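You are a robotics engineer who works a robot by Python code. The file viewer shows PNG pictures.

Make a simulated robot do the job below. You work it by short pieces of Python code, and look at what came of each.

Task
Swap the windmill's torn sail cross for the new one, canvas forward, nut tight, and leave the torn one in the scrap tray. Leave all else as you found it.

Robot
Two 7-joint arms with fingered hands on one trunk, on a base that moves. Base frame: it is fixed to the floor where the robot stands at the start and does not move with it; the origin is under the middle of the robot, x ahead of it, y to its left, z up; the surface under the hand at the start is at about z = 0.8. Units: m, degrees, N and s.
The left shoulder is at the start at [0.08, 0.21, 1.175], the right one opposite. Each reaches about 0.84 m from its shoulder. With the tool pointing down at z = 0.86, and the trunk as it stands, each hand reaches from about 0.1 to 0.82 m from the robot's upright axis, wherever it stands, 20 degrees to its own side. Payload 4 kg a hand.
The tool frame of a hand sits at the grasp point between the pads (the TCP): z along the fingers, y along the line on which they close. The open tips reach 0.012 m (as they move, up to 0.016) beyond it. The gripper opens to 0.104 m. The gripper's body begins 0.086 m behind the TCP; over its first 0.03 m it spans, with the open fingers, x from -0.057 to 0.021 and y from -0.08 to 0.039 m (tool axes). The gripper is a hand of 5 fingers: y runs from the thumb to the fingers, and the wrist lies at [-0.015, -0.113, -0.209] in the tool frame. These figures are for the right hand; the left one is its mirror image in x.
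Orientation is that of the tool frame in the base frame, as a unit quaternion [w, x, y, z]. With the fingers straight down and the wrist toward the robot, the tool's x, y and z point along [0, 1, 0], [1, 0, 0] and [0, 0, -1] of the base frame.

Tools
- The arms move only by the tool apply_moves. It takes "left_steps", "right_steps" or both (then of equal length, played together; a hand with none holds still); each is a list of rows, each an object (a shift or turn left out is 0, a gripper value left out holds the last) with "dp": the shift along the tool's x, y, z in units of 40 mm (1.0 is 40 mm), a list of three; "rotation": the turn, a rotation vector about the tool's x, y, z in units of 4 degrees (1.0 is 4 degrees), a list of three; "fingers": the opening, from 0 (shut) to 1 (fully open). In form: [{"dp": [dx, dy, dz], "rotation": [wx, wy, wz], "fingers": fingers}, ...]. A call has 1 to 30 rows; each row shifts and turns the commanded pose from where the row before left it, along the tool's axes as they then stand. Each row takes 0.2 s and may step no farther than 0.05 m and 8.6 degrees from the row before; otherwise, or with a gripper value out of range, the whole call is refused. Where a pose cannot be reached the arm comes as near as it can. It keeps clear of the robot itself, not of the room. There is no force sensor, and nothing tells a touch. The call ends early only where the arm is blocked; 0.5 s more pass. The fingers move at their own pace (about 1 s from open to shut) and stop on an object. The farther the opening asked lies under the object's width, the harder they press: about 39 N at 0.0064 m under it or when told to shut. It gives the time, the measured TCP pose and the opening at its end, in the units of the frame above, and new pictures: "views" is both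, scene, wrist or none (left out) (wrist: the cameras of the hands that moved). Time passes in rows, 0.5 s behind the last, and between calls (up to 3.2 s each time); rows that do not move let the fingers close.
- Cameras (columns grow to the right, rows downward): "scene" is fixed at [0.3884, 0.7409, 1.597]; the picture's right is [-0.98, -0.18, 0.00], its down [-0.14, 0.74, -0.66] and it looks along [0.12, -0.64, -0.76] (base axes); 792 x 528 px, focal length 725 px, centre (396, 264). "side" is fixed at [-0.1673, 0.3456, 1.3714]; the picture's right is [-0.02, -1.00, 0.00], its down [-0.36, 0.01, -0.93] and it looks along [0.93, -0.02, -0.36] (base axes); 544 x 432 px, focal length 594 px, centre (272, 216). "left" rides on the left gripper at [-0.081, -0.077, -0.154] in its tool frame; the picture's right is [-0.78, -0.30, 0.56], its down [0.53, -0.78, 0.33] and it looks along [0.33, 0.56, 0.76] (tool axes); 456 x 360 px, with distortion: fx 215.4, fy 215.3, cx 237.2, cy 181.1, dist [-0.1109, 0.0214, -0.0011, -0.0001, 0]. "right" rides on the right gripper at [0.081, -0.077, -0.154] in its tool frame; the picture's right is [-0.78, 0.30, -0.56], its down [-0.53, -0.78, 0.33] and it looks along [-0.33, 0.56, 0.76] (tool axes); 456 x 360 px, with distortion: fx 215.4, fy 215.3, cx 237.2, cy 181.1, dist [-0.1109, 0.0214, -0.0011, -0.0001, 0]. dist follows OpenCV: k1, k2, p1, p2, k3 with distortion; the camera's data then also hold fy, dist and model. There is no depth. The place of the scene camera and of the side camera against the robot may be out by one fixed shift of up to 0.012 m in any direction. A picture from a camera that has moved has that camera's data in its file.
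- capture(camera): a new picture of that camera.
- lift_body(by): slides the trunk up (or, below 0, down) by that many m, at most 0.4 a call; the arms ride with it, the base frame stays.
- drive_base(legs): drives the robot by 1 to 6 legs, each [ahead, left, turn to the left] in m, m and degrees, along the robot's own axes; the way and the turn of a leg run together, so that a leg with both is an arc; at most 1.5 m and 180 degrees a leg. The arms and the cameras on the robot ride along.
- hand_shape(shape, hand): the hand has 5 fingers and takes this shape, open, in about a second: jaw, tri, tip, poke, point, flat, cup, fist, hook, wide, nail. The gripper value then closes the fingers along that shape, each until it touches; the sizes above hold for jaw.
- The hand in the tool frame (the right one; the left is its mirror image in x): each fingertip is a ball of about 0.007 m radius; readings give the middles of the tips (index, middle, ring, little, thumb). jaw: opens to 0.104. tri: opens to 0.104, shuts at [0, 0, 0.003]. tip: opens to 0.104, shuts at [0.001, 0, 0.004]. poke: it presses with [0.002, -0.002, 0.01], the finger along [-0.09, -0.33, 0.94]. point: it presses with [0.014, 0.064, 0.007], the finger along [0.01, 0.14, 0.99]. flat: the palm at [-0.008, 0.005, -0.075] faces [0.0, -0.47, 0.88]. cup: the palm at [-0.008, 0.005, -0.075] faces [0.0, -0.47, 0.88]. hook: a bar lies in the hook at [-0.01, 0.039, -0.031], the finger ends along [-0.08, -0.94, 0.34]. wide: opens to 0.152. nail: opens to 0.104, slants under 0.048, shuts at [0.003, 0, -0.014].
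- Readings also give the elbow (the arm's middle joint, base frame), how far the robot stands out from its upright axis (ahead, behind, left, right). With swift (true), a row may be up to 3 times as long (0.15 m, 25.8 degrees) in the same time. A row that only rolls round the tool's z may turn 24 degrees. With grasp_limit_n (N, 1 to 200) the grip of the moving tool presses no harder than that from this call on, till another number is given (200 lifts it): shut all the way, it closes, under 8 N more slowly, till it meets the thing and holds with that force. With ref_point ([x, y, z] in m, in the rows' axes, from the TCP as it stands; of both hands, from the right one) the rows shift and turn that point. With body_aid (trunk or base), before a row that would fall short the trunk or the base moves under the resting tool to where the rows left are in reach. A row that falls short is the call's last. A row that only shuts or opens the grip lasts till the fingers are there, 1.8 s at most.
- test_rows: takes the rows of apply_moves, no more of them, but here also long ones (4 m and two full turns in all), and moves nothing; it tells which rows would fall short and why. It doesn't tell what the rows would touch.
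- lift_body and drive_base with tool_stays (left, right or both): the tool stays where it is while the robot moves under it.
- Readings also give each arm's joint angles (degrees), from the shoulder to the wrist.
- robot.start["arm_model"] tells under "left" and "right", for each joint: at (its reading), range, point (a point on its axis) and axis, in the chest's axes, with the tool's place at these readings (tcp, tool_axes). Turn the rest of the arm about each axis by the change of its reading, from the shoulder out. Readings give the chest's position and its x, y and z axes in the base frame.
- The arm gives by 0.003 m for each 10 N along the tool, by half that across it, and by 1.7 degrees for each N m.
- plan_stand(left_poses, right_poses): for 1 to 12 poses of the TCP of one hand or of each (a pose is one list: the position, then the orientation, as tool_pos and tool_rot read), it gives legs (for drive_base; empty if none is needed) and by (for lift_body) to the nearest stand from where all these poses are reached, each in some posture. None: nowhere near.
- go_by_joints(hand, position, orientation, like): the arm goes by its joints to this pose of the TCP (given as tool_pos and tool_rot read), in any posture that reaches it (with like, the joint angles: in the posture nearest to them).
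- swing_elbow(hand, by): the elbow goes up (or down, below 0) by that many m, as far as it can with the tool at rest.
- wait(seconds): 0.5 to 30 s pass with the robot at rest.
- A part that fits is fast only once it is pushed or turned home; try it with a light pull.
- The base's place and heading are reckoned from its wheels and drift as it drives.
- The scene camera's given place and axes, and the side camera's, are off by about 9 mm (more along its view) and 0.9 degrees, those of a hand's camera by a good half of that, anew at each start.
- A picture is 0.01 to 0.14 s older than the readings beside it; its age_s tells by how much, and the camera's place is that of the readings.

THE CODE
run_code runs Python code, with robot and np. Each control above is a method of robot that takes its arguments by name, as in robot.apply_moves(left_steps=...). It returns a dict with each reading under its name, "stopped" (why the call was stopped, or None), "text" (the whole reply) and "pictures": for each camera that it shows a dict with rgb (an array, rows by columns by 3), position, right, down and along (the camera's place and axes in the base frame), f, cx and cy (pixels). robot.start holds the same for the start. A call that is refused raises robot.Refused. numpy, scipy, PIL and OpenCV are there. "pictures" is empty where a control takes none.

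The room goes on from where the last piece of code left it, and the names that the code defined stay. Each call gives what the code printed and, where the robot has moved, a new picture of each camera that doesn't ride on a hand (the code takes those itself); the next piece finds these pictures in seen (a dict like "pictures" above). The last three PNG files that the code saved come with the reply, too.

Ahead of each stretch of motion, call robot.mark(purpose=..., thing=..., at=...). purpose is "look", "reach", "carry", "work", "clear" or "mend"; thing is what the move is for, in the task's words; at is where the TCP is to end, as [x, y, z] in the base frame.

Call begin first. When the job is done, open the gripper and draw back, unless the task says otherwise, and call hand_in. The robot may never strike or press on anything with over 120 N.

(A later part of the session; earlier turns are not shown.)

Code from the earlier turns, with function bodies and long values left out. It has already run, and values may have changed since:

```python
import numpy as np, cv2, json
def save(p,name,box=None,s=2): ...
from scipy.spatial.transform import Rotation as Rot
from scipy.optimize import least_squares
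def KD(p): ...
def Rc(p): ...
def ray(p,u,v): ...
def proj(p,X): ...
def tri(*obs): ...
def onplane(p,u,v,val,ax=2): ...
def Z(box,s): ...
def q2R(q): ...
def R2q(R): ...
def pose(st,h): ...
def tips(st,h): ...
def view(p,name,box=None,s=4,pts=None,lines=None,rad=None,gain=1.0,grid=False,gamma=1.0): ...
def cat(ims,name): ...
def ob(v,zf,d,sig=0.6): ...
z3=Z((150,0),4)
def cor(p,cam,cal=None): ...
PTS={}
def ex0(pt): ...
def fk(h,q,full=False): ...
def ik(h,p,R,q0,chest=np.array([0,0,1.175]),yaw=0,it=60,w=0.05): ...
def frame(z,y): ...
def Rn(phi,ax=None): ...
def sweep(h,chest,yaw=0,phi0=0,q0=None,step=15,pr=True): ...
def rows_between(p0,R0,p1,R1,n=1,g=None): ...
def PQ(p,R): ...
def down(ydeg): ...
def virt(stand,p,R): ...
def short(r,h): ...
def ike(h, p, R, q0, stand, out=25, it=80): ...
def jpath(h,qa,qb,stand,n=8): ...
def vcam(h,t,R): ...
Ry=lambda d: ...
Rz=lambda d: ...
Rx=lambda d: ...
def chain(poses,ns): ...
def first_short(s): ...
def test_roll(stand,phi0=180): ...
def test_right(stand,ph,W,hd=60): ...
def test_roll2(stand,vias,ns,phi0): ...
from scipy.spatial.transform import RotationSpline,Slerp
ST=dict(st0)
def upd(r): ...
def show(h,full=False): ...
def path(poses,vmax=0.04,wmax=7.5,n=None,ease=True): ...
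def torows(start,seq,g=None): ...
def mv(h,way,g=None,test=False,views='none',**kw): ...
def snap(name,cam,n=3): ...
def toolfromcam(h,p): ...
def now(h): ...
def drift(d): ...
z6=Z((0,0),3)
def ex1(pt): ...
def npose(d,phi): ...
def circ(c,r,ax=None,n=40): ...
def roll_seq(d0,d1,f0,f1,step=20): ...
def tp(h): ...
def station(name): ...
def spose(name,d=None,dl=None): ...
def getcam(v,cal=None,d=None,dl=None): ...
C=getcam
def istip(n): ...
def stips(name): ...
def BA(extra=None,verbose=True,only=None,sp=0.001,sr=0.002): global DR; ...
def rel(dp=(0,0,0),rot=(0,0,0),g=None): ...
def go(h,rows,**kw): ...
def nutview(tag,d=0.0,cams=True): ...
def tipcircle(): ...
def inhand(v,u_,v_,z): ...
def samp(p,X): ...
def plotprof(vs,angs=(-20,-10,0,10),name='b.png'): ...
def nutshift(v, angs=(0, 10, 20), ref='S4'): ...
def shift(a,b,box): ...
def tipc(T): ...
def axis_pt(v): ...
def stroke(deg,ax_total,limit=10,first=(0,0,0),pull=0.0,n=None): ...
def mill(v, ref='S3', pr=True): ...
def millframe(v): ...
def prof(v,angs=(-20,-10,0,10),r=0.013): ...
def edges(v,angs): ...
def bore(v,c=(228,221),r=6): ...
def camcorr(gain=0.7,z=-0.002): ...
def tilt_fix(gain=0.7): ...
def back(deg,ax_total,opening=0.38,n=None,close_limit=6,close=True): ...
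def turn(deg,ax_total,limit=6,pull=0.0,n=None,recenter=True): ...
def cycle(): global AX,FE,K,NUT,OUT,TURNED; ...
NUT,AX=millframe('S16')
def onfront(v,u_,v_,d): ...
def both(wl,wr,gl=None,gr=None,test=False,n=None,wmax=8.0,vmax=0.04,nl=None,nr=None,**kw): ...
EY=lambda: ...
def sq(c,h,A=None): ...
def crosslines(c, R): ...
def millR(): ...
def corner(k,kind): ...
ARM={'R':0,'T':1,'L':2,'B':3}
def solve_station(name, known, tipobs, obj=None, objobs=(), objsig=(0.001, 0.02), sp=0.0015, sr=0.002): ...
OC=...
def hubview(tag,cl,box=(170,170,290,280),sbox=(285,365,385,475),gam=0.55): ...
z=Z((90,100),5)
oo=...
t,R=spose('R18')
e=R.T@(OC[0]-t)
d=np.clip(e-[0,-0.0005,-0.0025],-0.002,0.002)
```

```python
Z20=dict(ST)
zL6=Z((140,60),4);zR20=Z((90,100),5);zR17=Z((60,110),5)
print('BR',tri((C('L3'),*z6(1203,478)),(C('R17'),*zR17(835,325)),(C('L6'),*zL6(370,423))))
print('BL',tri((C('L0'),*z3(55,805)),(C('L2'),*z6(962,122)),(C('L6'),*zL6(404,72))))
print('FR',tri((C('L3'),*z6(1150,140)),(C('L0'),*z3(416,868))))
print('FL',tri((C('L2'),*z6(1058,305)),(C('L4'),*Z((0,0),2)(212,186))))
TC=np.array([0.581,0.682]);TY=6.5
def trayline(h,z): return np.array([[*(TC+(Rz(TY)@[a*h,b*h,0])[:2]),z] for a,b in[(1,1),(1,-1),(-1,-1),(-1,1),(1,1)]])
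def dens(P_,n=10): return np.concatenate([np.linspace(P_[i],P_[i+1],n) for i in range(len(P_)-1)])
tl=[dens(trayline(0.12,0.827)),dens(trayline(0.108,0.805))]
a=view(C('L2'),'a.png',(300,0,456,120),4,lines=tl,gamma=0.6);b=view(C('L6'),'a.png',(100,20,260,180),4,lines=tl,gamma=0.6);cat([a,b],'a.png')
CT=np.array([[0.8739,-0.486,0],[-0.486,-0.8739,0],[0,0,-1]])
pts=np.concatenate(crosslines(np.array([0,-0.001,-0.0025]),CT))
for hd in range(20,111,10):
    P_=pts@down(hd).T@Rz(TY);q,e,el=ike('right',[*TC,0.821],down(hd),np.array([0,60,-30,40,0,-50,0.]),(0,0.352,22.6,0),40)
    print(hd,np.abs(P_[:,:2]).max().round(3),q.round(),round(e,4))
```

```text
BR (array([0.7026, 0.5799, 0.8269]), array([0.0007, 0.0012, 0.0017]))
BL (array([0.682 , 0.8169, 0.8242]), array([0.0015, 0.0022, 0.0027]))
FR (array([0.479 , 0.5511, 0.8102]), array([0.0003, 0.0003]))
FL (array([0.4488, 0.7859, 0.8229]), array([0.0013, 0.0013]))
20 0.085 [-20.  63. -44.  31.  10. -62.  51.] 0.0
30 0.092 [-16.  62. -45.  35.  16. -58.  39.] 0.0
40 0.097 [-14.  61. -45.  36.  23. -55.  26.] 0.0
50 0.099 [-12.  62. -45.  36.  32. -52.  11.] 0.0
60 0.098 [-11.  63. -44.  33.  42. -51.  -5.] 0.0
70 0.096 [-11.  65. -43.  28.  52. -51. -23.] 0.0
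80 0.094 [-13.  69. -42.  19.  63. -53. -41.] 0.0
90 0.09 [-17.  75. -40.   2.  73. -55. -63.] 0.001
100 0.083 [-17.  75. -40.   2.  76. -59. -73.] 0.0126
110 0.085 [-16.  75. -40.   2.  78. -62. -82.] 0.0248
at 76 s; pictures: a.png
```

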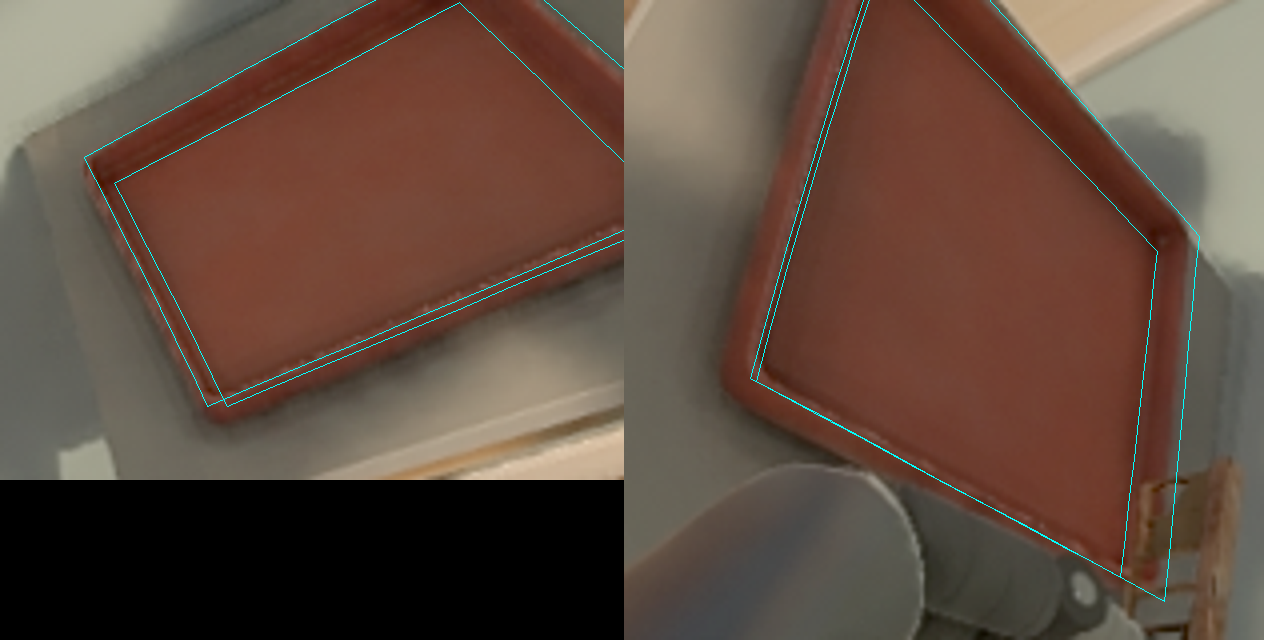

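```python
TC=np.array([0.577,0.680])
CP=np.concatenate([dens(l,6) for l in crosslines(np.array([0,-0.001,-0.0025]),CT)]);CP=np.concatenate([CP,CP*[1,1,0]+[0,0,0.009]])
def milldist(P_):
    Q=(P_-NUT)@np.array([AX,EY(),[0,0,1]]).T
    box=lambda c,h:np.linalg.norm(np.maximum(np.abs(Q-c)-h,0),axis=1)
    d=np.minimum.reduce([box([0.088,0,0.02],[0.055,0.056,0.05]),box([0.09,0,-0.1],[0.058,0.058,0.075]),box([0.09,0,-0.168],[0.076,0.076,0.008]),box([0.02,0,0],[0.02,0.006,0.006])])
    return d.min()
def clear(seq,cross=True):
    out=[]
    HP=np.array([[0,0.025,0.003],[0,-0.025,0.003],[-0.04,0.04,-0.03],[0,0.06,-0.06],[0,-0.06,-0.06],[-0.015,-0.113,-0.209],[0.081,-0.077,-0.154]])
    for p,R in seq:
        P_=p+(np.concatenate([CP,HP]) if cross else HP)@R.T
        out.append((round(milldist(P_),3),round(P_[:,2].min(),3),round(np.linalg.norm(P_-now_left,axis=1).min(),2)))
    return out
now_left=now('left')[0]
R0_=now('right')[1];R1_=down(25)
sl=lambda A,B,t:Slerp([0,1],Rot.from_matrix([A,B]))(t).as_matrix()
way=[(np.array([0.475,0.52,0.985]),sl(R0_,R1_,0.22)),(np.array([0.525,0.63,0.96]),sl(R0_,R1_,0.62)),(np.array([*TC,0.875]),R1_)]
seq=path([now('right')]+way,wmax=8.0);print(len(seq),clear(seq))
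sq=[now('right')]+seq[1::2]+[seq[-1],(np.array([*TC,0.82]),R1_)]
print(short(robot.test_rows(right_steps=chain(sq,[1]*(len(sq)-1))),'right'))
```

```text
20 [(np.float64(0.022), np.float64(0.883), np.float64(0.33)), (np.float64(0.031), np.float64(0.884), np.float64(0.31)), (np.float64(0.043), np.float64(0.886), np.float64(0.29)), (np.float64(0.053), np.float64(0.887), np.float64(0.27)), (np.float64(0.06), np.float64(0.889), np.float64(0.25)), (np.float64(0.058), np.float64(0.89), np.float64(0.23)), (np.float64(0.055), np.float64(0.891), np.float64(0.21)), (np.float64(0.054), np.float64(0.892), np.float64(0.2)), (np.float64(0.054), np.float64(0.893), np.float64(0.2)), (np.float64(0.057), np.float64(0.895), np.float64(0.2)), (np.float64(0.06), np.float64(0.896), np.float64(0.21)), (np.float64(0.064), np.float64(0.898), np.float64(0.19)), (np.float64(0.068), np.float64(0.899), np.float64(0.18)), (np.float64(0.072), np.float64(0.899), np.float64(0.17)), (np.float64(0.076), np.float64(0.896), np.float64(0.16)), (np.float64(0.081), np.float64(0.89), np.float64(0.16)), (np.float64(0.088), np.float64(0.884), np.float64(0.16)), (np.float64(0.094), np.float64(0.877), np.float64(0.16)), (np.float64(0.102), np.float64(0.87), np.float64(0.17)), (np.float64(0.101), np.float64(0.866), np.float64(0.17))]
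None
at 76 s; pictures: scene, side
```

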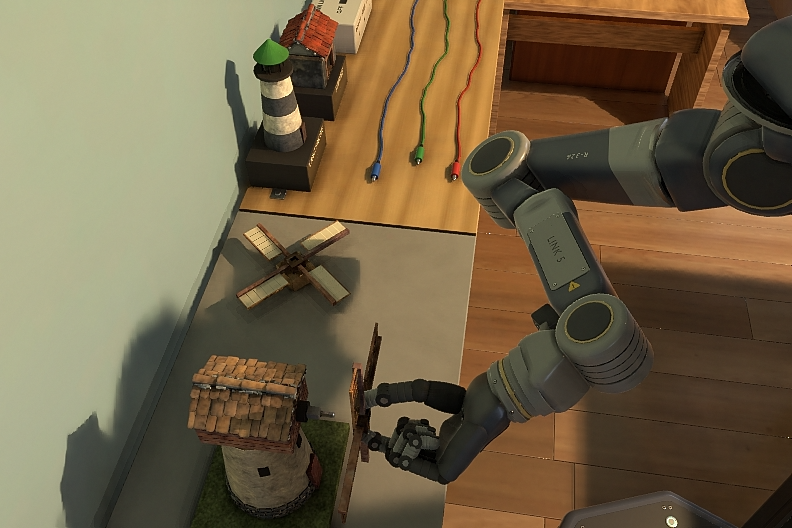

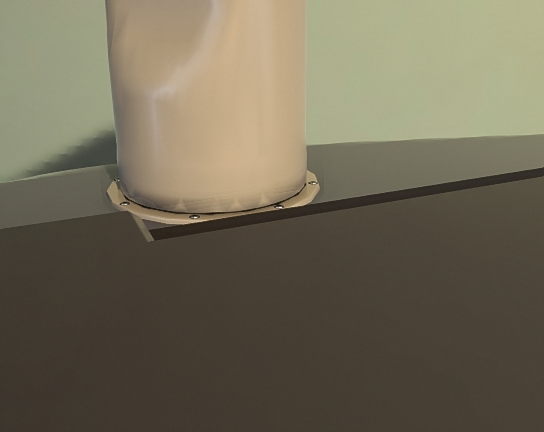

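```python
robot.mark(purpose='carry',thing='torn sail cross',at=[0.577,0.68,0.82])
mv('right',way,g=0,wmax=8.0);print(np.array(ST['right_fingertips'])[[0,4]],ST['left_gripper_width'])
snap('R21','right',6);station('R21');snap('L21','left',4);station('L21')
tl=[dens(trayline(0.118,0.826)),dens(trayline(0.108,0.805))]
t,R=spose('R21');cl=[dens(t+l@R.T) for l in crosslines(np.array([0,-0.001,-0.0025]),CT)]
view(C('R21'),'a.png',s=3,lines=tl+cl,gamma=0.7)
view(C('L21'),'b.png',s=2,lines=tl+cl,gamma=0.7)
```

```text
right t 81.3 [0.5767 0.681  0.873 ] z [-0.0001 -0.0083 -1.    ] y [ 0.9064  0.4224 -0.0036] w 0.0221 q [-21.7, 60.7, -24.3, 42.5, -0.8, -70.2, 37.5] elbow [0.3403, 0.3594, 1.01] stopped None
   rows 20 err mm [-0.3  1.  -2. ] deg [-0.48  0.01 -0.01]
[[ 0.0008  0.0159  0.0042]
 [ 0.0014 -0.0202  0.0027]] 0.0223
at 81 s; pictures: scene, side, a.png, b.png
```

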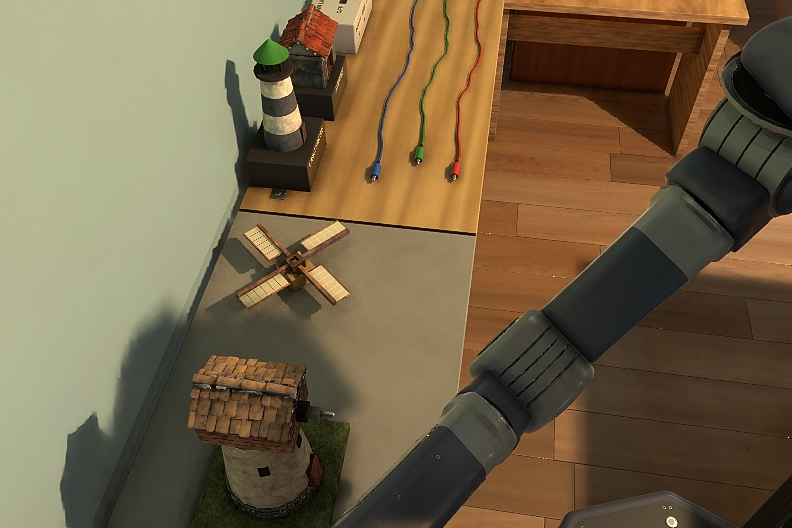

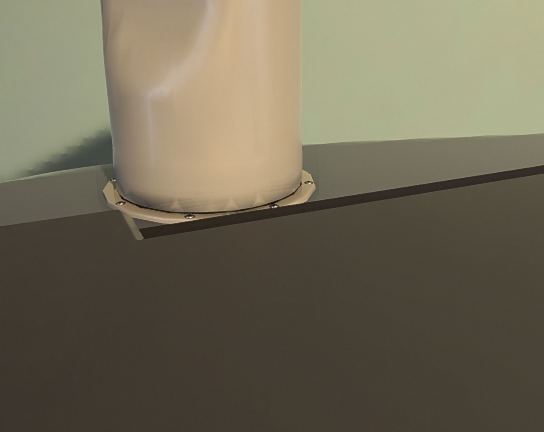

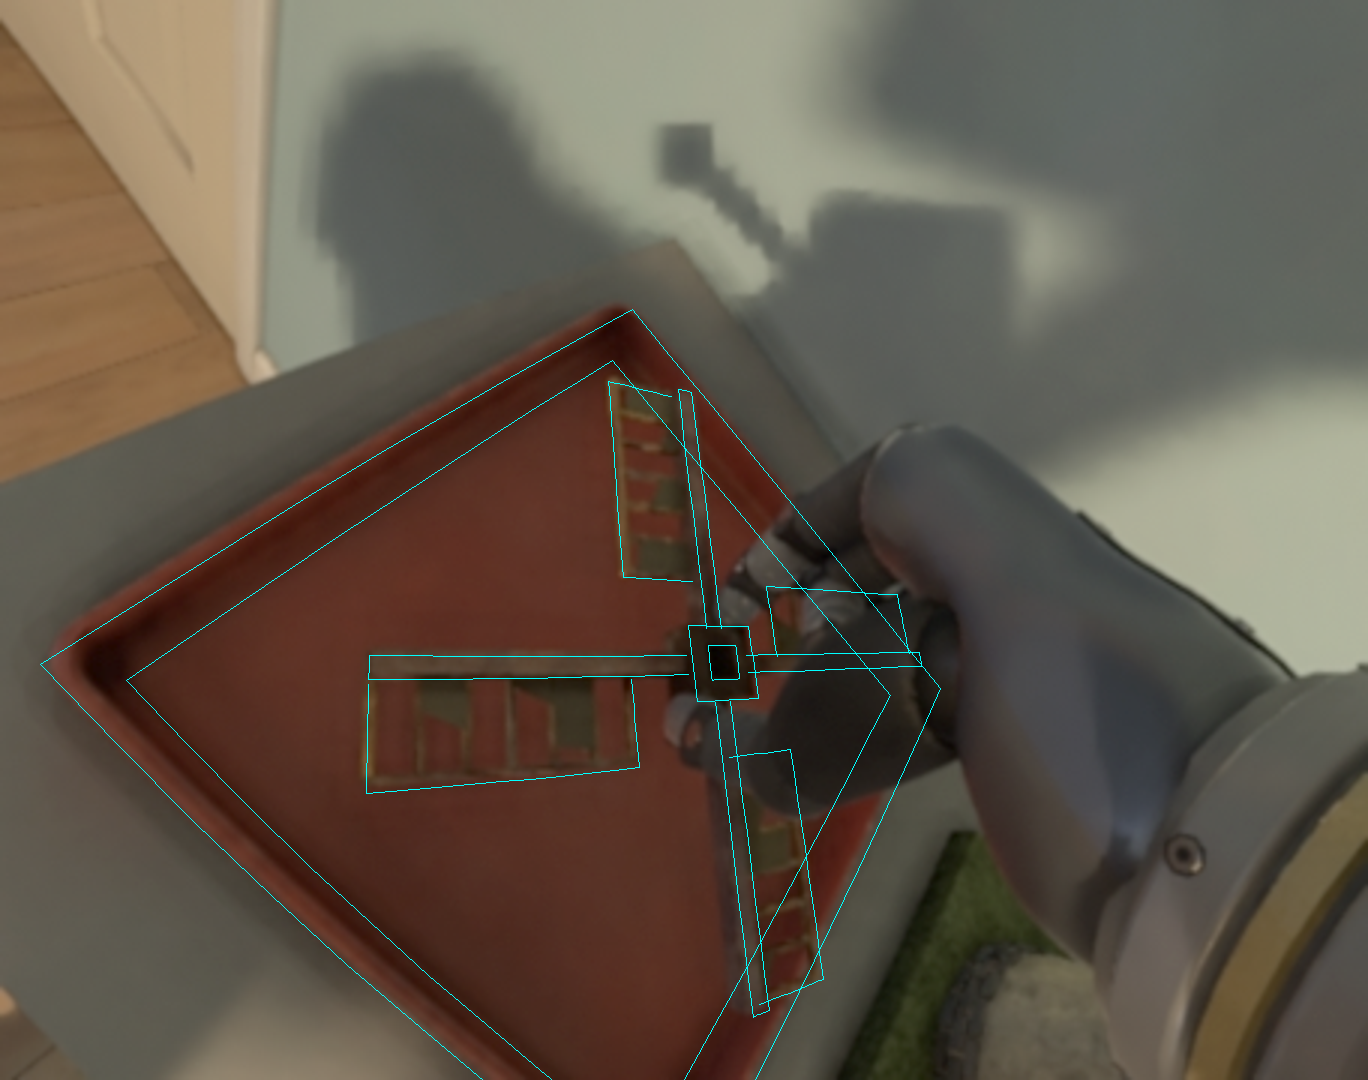

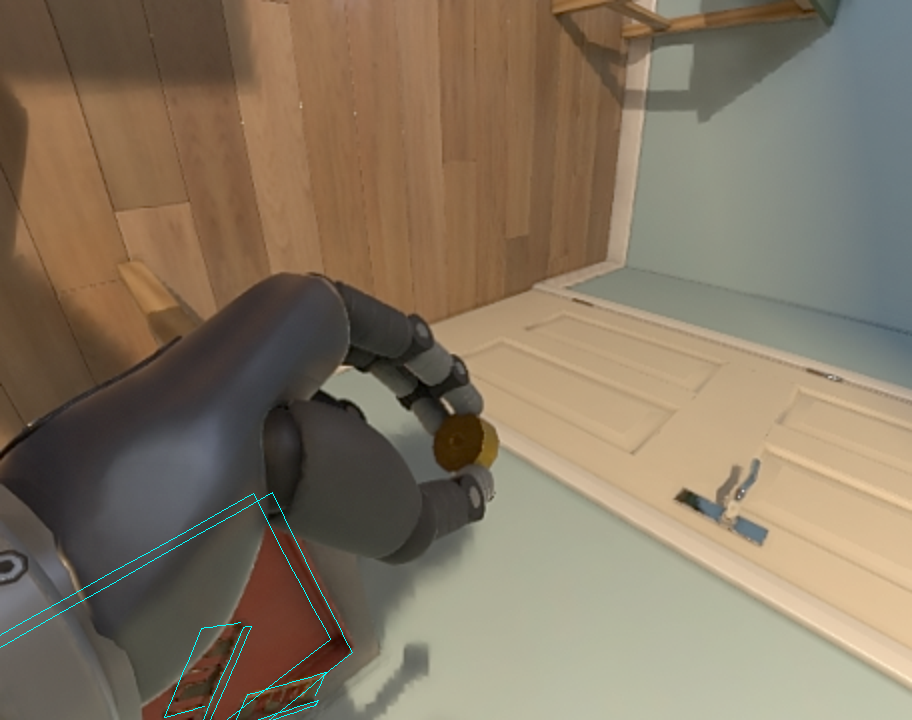

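```python
mv('right',[(np.array([0.577,0.683,0.8195]),R1_)],g=0,vmax=0.018)
print(np.array(ST['right_fingertips'])[[0,4]])
snap('R22','right',6);station('R22');snap('L22','left',4);station('L22')
TC=np.array([0.577,0.683]);tl=[dens(trayline(0.118,0.826)),dens(trayline(0.108,0.805))]
view(C('R22'),'a.png',s=2.5,lines=tl,gamma=0.6)
view(C('L22'),'b.png',(60,250,200,360),7,gamma=0.6)
```

```text
right t 82.6 [0.5791 0.6811 0.8217] z [-0.0003 -0.0021 -1.    ] y [ 0.9069  0.4213 -0.0011] w 0.0221 q [-22.4, 57.9, -24.5, 37.1, -2.0, -62.3, 39.6] elbow [0.334, 0.3577, 0.9982] stopped None
   rows 4 err mm [ 2.1 -1.9  2.2] deg [-0.12  0.02 -0.08]
[[ 0.0007  0.0172  0.0044]
 [ 0.0012 -0.0191  0.0033]]
at 83 s; pictures: scene, side, a.png, b.png
```

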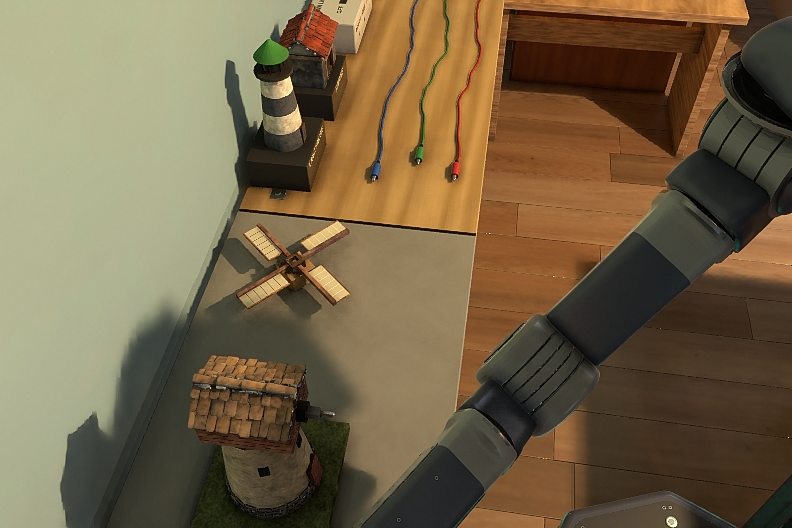

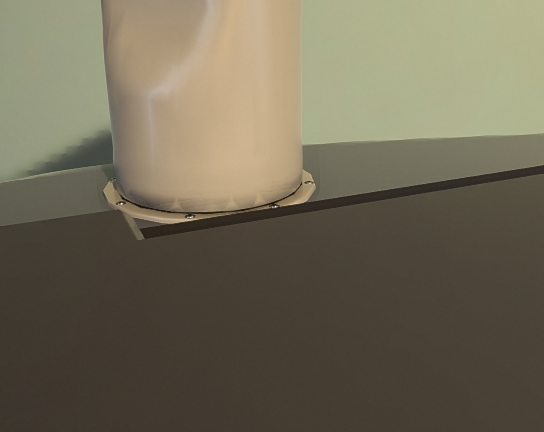

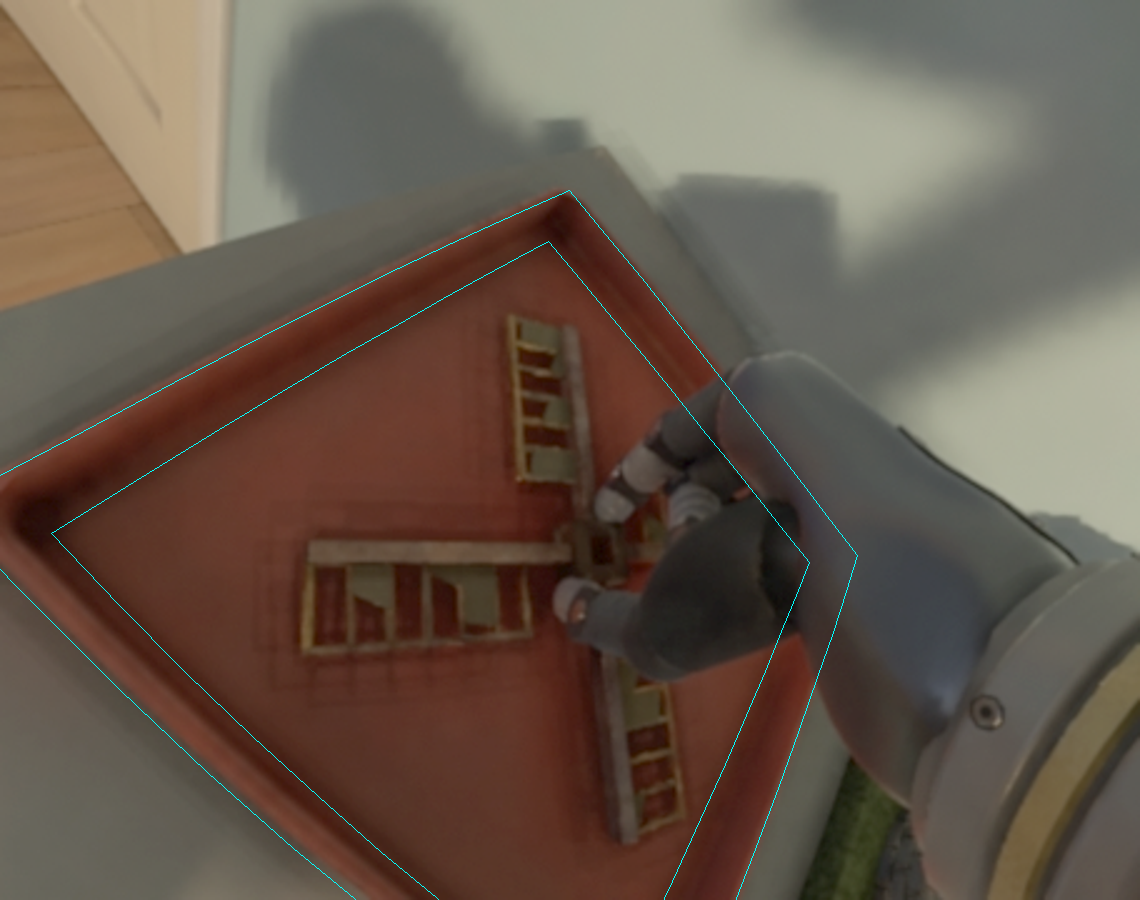

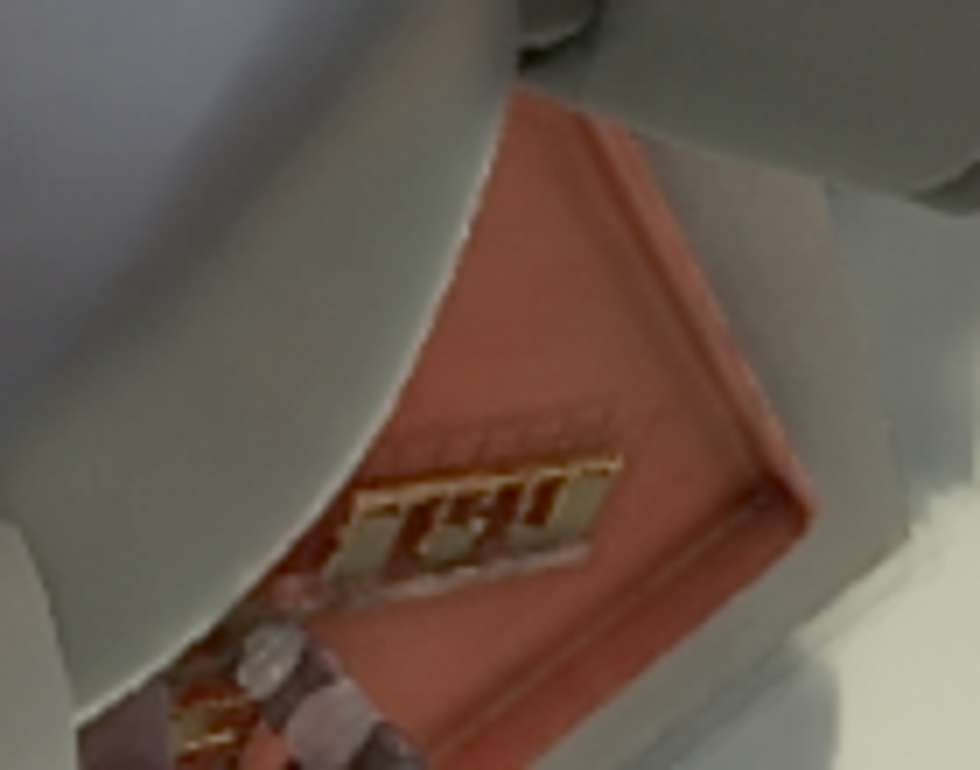

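```python
robot.mark(purpose='carry',thing='torn sail cross',at=[0.578,0.682,0.8155])
go('right',[rel((0,0,0.005),g=0),rel(g=0),rel(g=0.42)])
snap('R23','right',4);station('R23');view(C('R23'),'a.png',(80,80,330,360),3,gamma=0.6)
AK={'A':0,'E':1,'C':2,'B':3}
def f(x):
    Q=Rz(x[3]);return np.concatenate([x[:3]+Q@corner(k,t)-PTS[a+t] for a,k in AK.items() for t in'oi'])
so=least_squares(f,[0.664,0.128,0.843,50]);print(so.x,np.abs(so.fun).max(),PTS['nh'])
NC=(so.x[:3].copy(),Rz(so.x[3]))
GR=NC[1]@Rz(-90)@CT.T
for k in range(4):
    G=NC[1]@Rz(90*k)@CT.T;print(k,np.degrees(np.arctan2(G[1,1],G[0,1])),G[:,2])
```

```text
right t 84.5 [0.578  0.6806 0.818 ] z [ 0.0009  0.001  -1.    ] y [0.9066 0.4221 0.0012] w 0.0436 q [-22.5, 57.6, -24.5, 36.8, -2.2, -61.6, 39.9] elbow [0.3332, 0.3577, 0.9965] stopped None
[ 0.6661  0.1267  0.8424 50.2937] 0.001064466044666007 [0.6644 0.1275 0.8426]
0 -68.78592577257004 [ 0.  0. -1.]
1 21.214074227429943 [ 0.  0. -1.]
2 111.21407422742995 [ 0.  0. -1.]
3 -158.78592577257007 [ 0.  0. -1.]
at 84 s; pictures: scene, side, a.png
```

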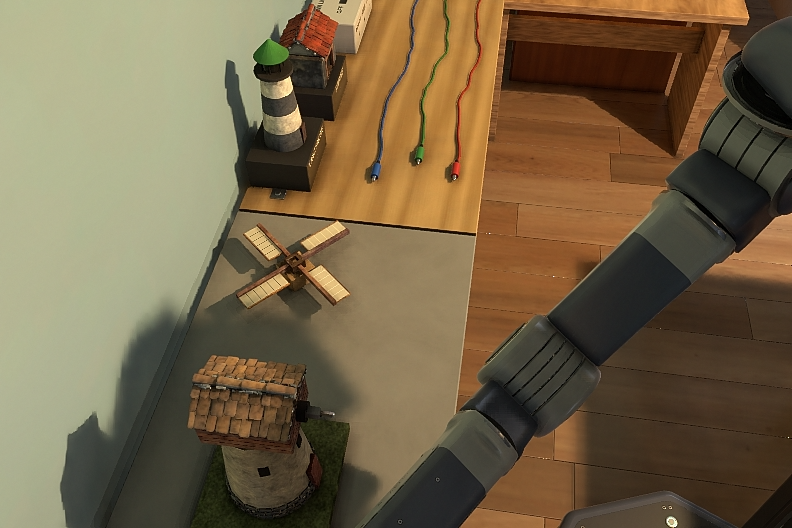

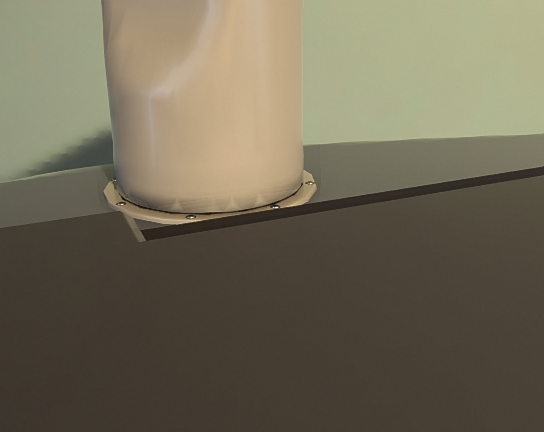

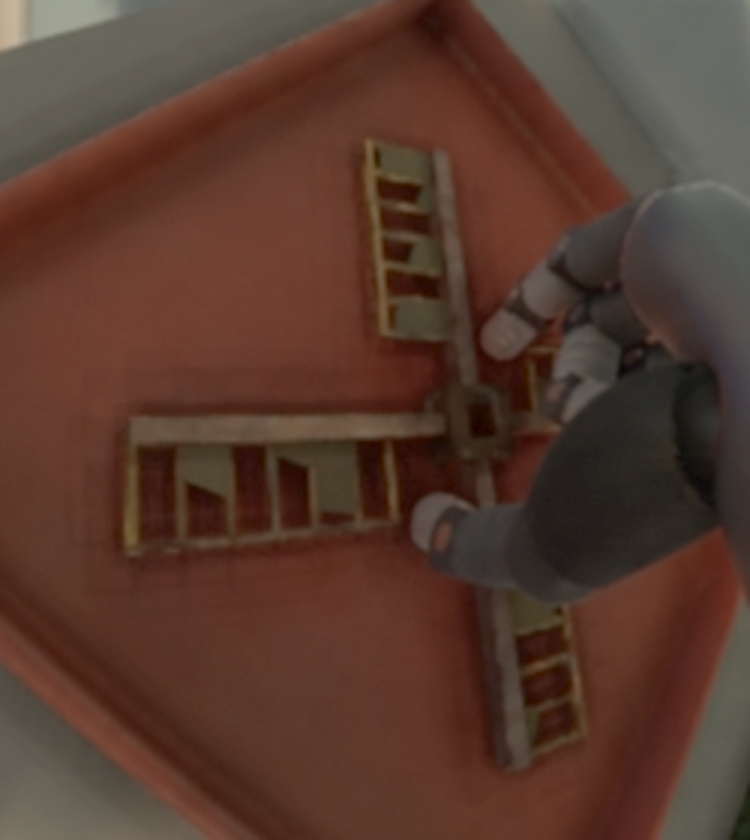

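```python
GR=NC[1]@Rz(90)@CT.T
p0,R0_=now('right')
way=[(p0+[0,0,0.04],R0_),(np.array([0.545,0.60,0.99]),down(24)),(np.array([0.505,0.44,1.08]),down(23)),(np.array([0.575,0.25,1.03]),down(22)),(np.array([0.6655,0.127,0.90]),GR)]
seq=path([now('right')]+way,vmax=0.045);print(len(seq),[tuple(map(float,c)) for c in clear(seq,cross=False)])
robot.mark(purpose='reach',thing='new sail cross',at=[0.6655,0.127,0.90])
if min(c[0] for c in clear(seq,cross=False))>0.03:
  if mv('right',way,vmax=0.045):
    snap('R24','right',8);snap('S24','scene',6);station('R24');mill('S24')
    cl=crosslines(*NC)
    view(C('R24'),'a.png',(90,110,320,340),5,pts=stips('R24')[[0,4]],rad=0.007,lines=cl,gamma=0.6)
    view(C('S24'),'b.png',(225,170,385,320),7,pts=stips('R24')[[0,4]],rad=0.007,lines=cl,gamma=0.7)
```

```text
19 [(0.155, 0.837, 0.17), (0.16, 0.882, 0.18), (0.151, 0.921, 0.2), (0.127, 0.956, 0.24), (0.097, 0.987, 0.27), (0.065, 1.016, 0.31), (0.042, 1.042, 0.35), (0.035, 1.063, 0.38), (0.039, 1.076, 0.42), (0.038, 1.075, 0.46), (0.026, 1.067, 0.49), (0.036, 1.056, 0.53), (0.074, 1.043, 0.56), (0.11, 1.027, 0.59), (0.138, 1.005, 0.62), (0.167, 0.978, 0.64), (0.174, 0.947, 0.66), (0.186, 0.914, 0.68), (0.194, 0.897, 0.69)]
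at 84 s; pictures: none, as the robot has not moved
```

```python
way=[(p0+[0,0,0.04],R0_),(np.array([0.545,0.60,0.99]),down(24)),(np.array([0.505,0.43,1.09]),down(23)),(np.array([0.57,0.25,1.05]),down(22)),(np.array([0.6655,0.127,0.90]),GR)]
seq=path([now('right')]+way,vmax=0.045);cm=min(c[0] for c in clear(seq,cross=False));print(len(seq),cm)
if cm>0.03:
  if mv('right',way,vmax=0.045):
    snap('R24','right',8);snap('S24','scene',6);station('R24');mill('S24')
    cl=crosslines(*NC)
    view(C('R24'),'a.png',(90,110,320,340),5,pts=stips('R24')[[0,4]],rad=0.007,lines=cl,gamma=0.6)
    view(C('S24'),'b.png',(225,170,385,320),7,pts=stips('R24')[[0,4]],rad=0.007,lines=cl,gamma=0.7)
```

```text
20 0.036
right t 89.9 [0.6672 0.1271 0.8942] z [-0.0009  0.0003 -1.    ] y [ 0.9327  0.3606 -0.0007] w 0.045 q [72.7, 54.9, -59.2, 80.3, 53.1, -71.7, -8.1] elbow [0.2972, -0.0035, 0.9962] stopped None
   rows 20 err mm [ 1.7  0.1 -5.8] deg [ 0.02  0.05 -0.08]
mill at nut: dx,dy mm [-0.25 -1.7 ] yaw 0.77 n 6 rms [0.12]
at 90 s; pictures: scene, side, a.png, b.png
```

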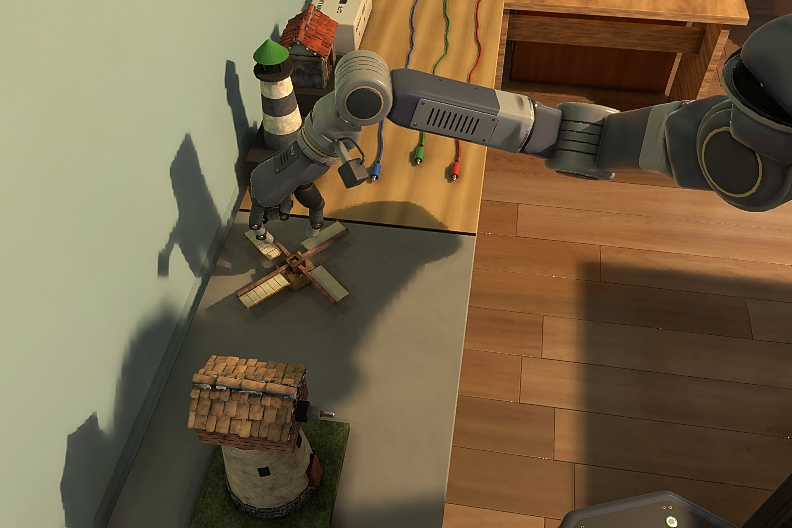

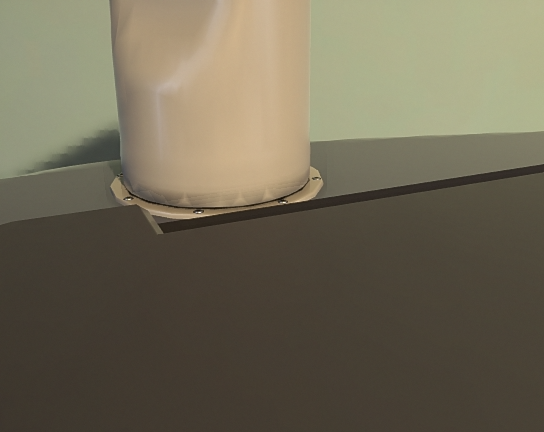

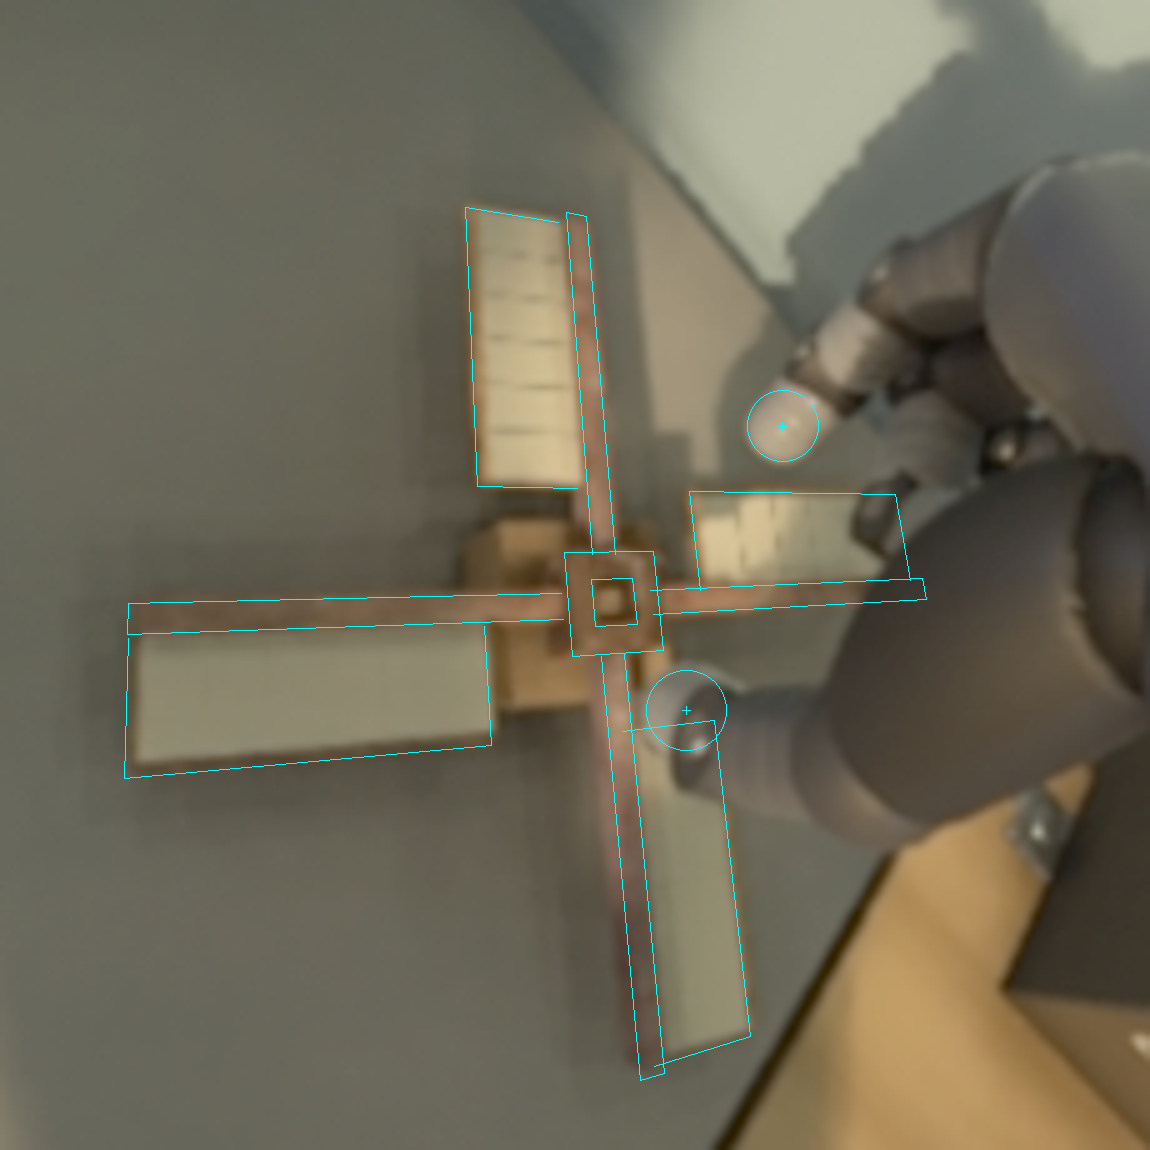

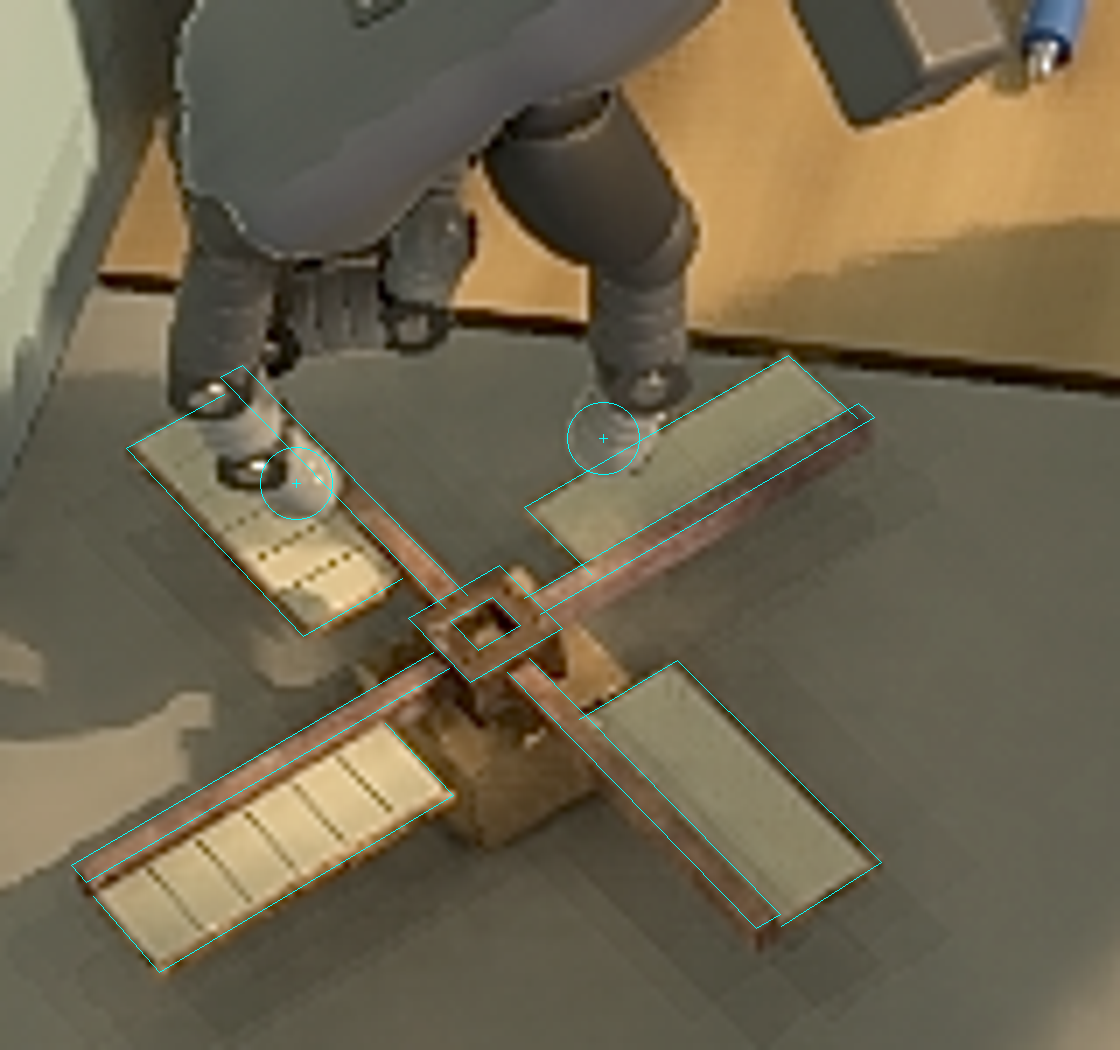

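```python
z=Z((90,110),5);zS=Z((225,170),7)
oo=[('R24',corner(AK[a],k),*z(*xy),0.6) for a,k,xy in[('A','o',(467,205)),('A','i',(477,490)),('E','o',(125,775)),('E','i',(493,743)),('C','o',(755,1037)),('B','i',(688,484))]]
oo+=[('R24',np.zeros(3),*z(613,600),0.6),('S24',np.zeros(3),*zS(488,628),0.6)]
oo+=[('S24',corner(AK[a],k),*zS(*xy),0.6) for a,k,xy in[('A','o',(161,973)),('A','i',(455,797)),('E','o',(884,865)),('E','i',(680,660)),('C','o',(788,354)),('C','i',(527,508)),('B','o',(128,448)),('B','i',(305,636))]]
NC=solve_station('R24',[],[('S24',0,*zS(305,482),0.8),('S24',4,*zS(614,434),1.0)],NC,oo,objsig=(0.002,0.01))
t,R=spose('R24');e=R.T@(NC[0]-t);print('hub front in tool',e);print(R.T@NC[1]@Rz(90),CT,sep='\n')
d=e-[0,-0.001,-0.002]
robot.mark(purpose='reach',thing='new sail cross',at=list(map(float,NC[0]-[0,0,0.002])))
go('right',[rel((d[0],d[1],d[2]*0.3)),rel((0,0,d[2]*0.36)),rel((0,0,d[2]*0.22)),rel((0,0,d[2]*0.12))])
hubview('25',crosslines(*NC),sbox=(245,205,345,315))
```

```text
R24 delta mm [-0.8 -0.3 -0.2] [ 0.02 -0.01 -0.  ] resid [ 0.  -0.5 -0.1  0.  -0.6  0.2  0.1 -2.   0.1  0.3 -0.4 -0.  -0.8 -0.9  0.7  1.7  0.7 -0.1 -0.1 -0.9  0.2  0.4  0.2 -0.1 -0.1 -0.2 -0.   0.2  0.6
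 -0.  -0.1 -0.1 -0.   0.   0.1  0.1]
  obj moved [-0.4  0.1  0. ] [-0.29 -0.05  0.01]
hub front in tool [ 0.0003 -0.0007  0.0516]
[[ 0.8732 -0.4874  0.0059]
 [-0.4874 -0.8732  0.0007]
 [ 0.0048 -0.0035 -1.    ]]
[[ 0.8739 -0.486   0.    ]
 [-0.486  -0.8739  0.    ]
 [ 0.      0.     -1.    ]]
right t 91.1 [0.6652 0.1289 0.842 ] z [-0.0041 -0.0006 -1.    ] y [ 0.9329  0.3602 -0.0041] w 0.045 q [73.8, 50.0, -62.5, 77.6, 50.8, -65.6, -10.8] elbow [0.2821, 0.0015, 0.9743] stopped None
at 91 s; pictures: scene, side, a.png, b.png
```

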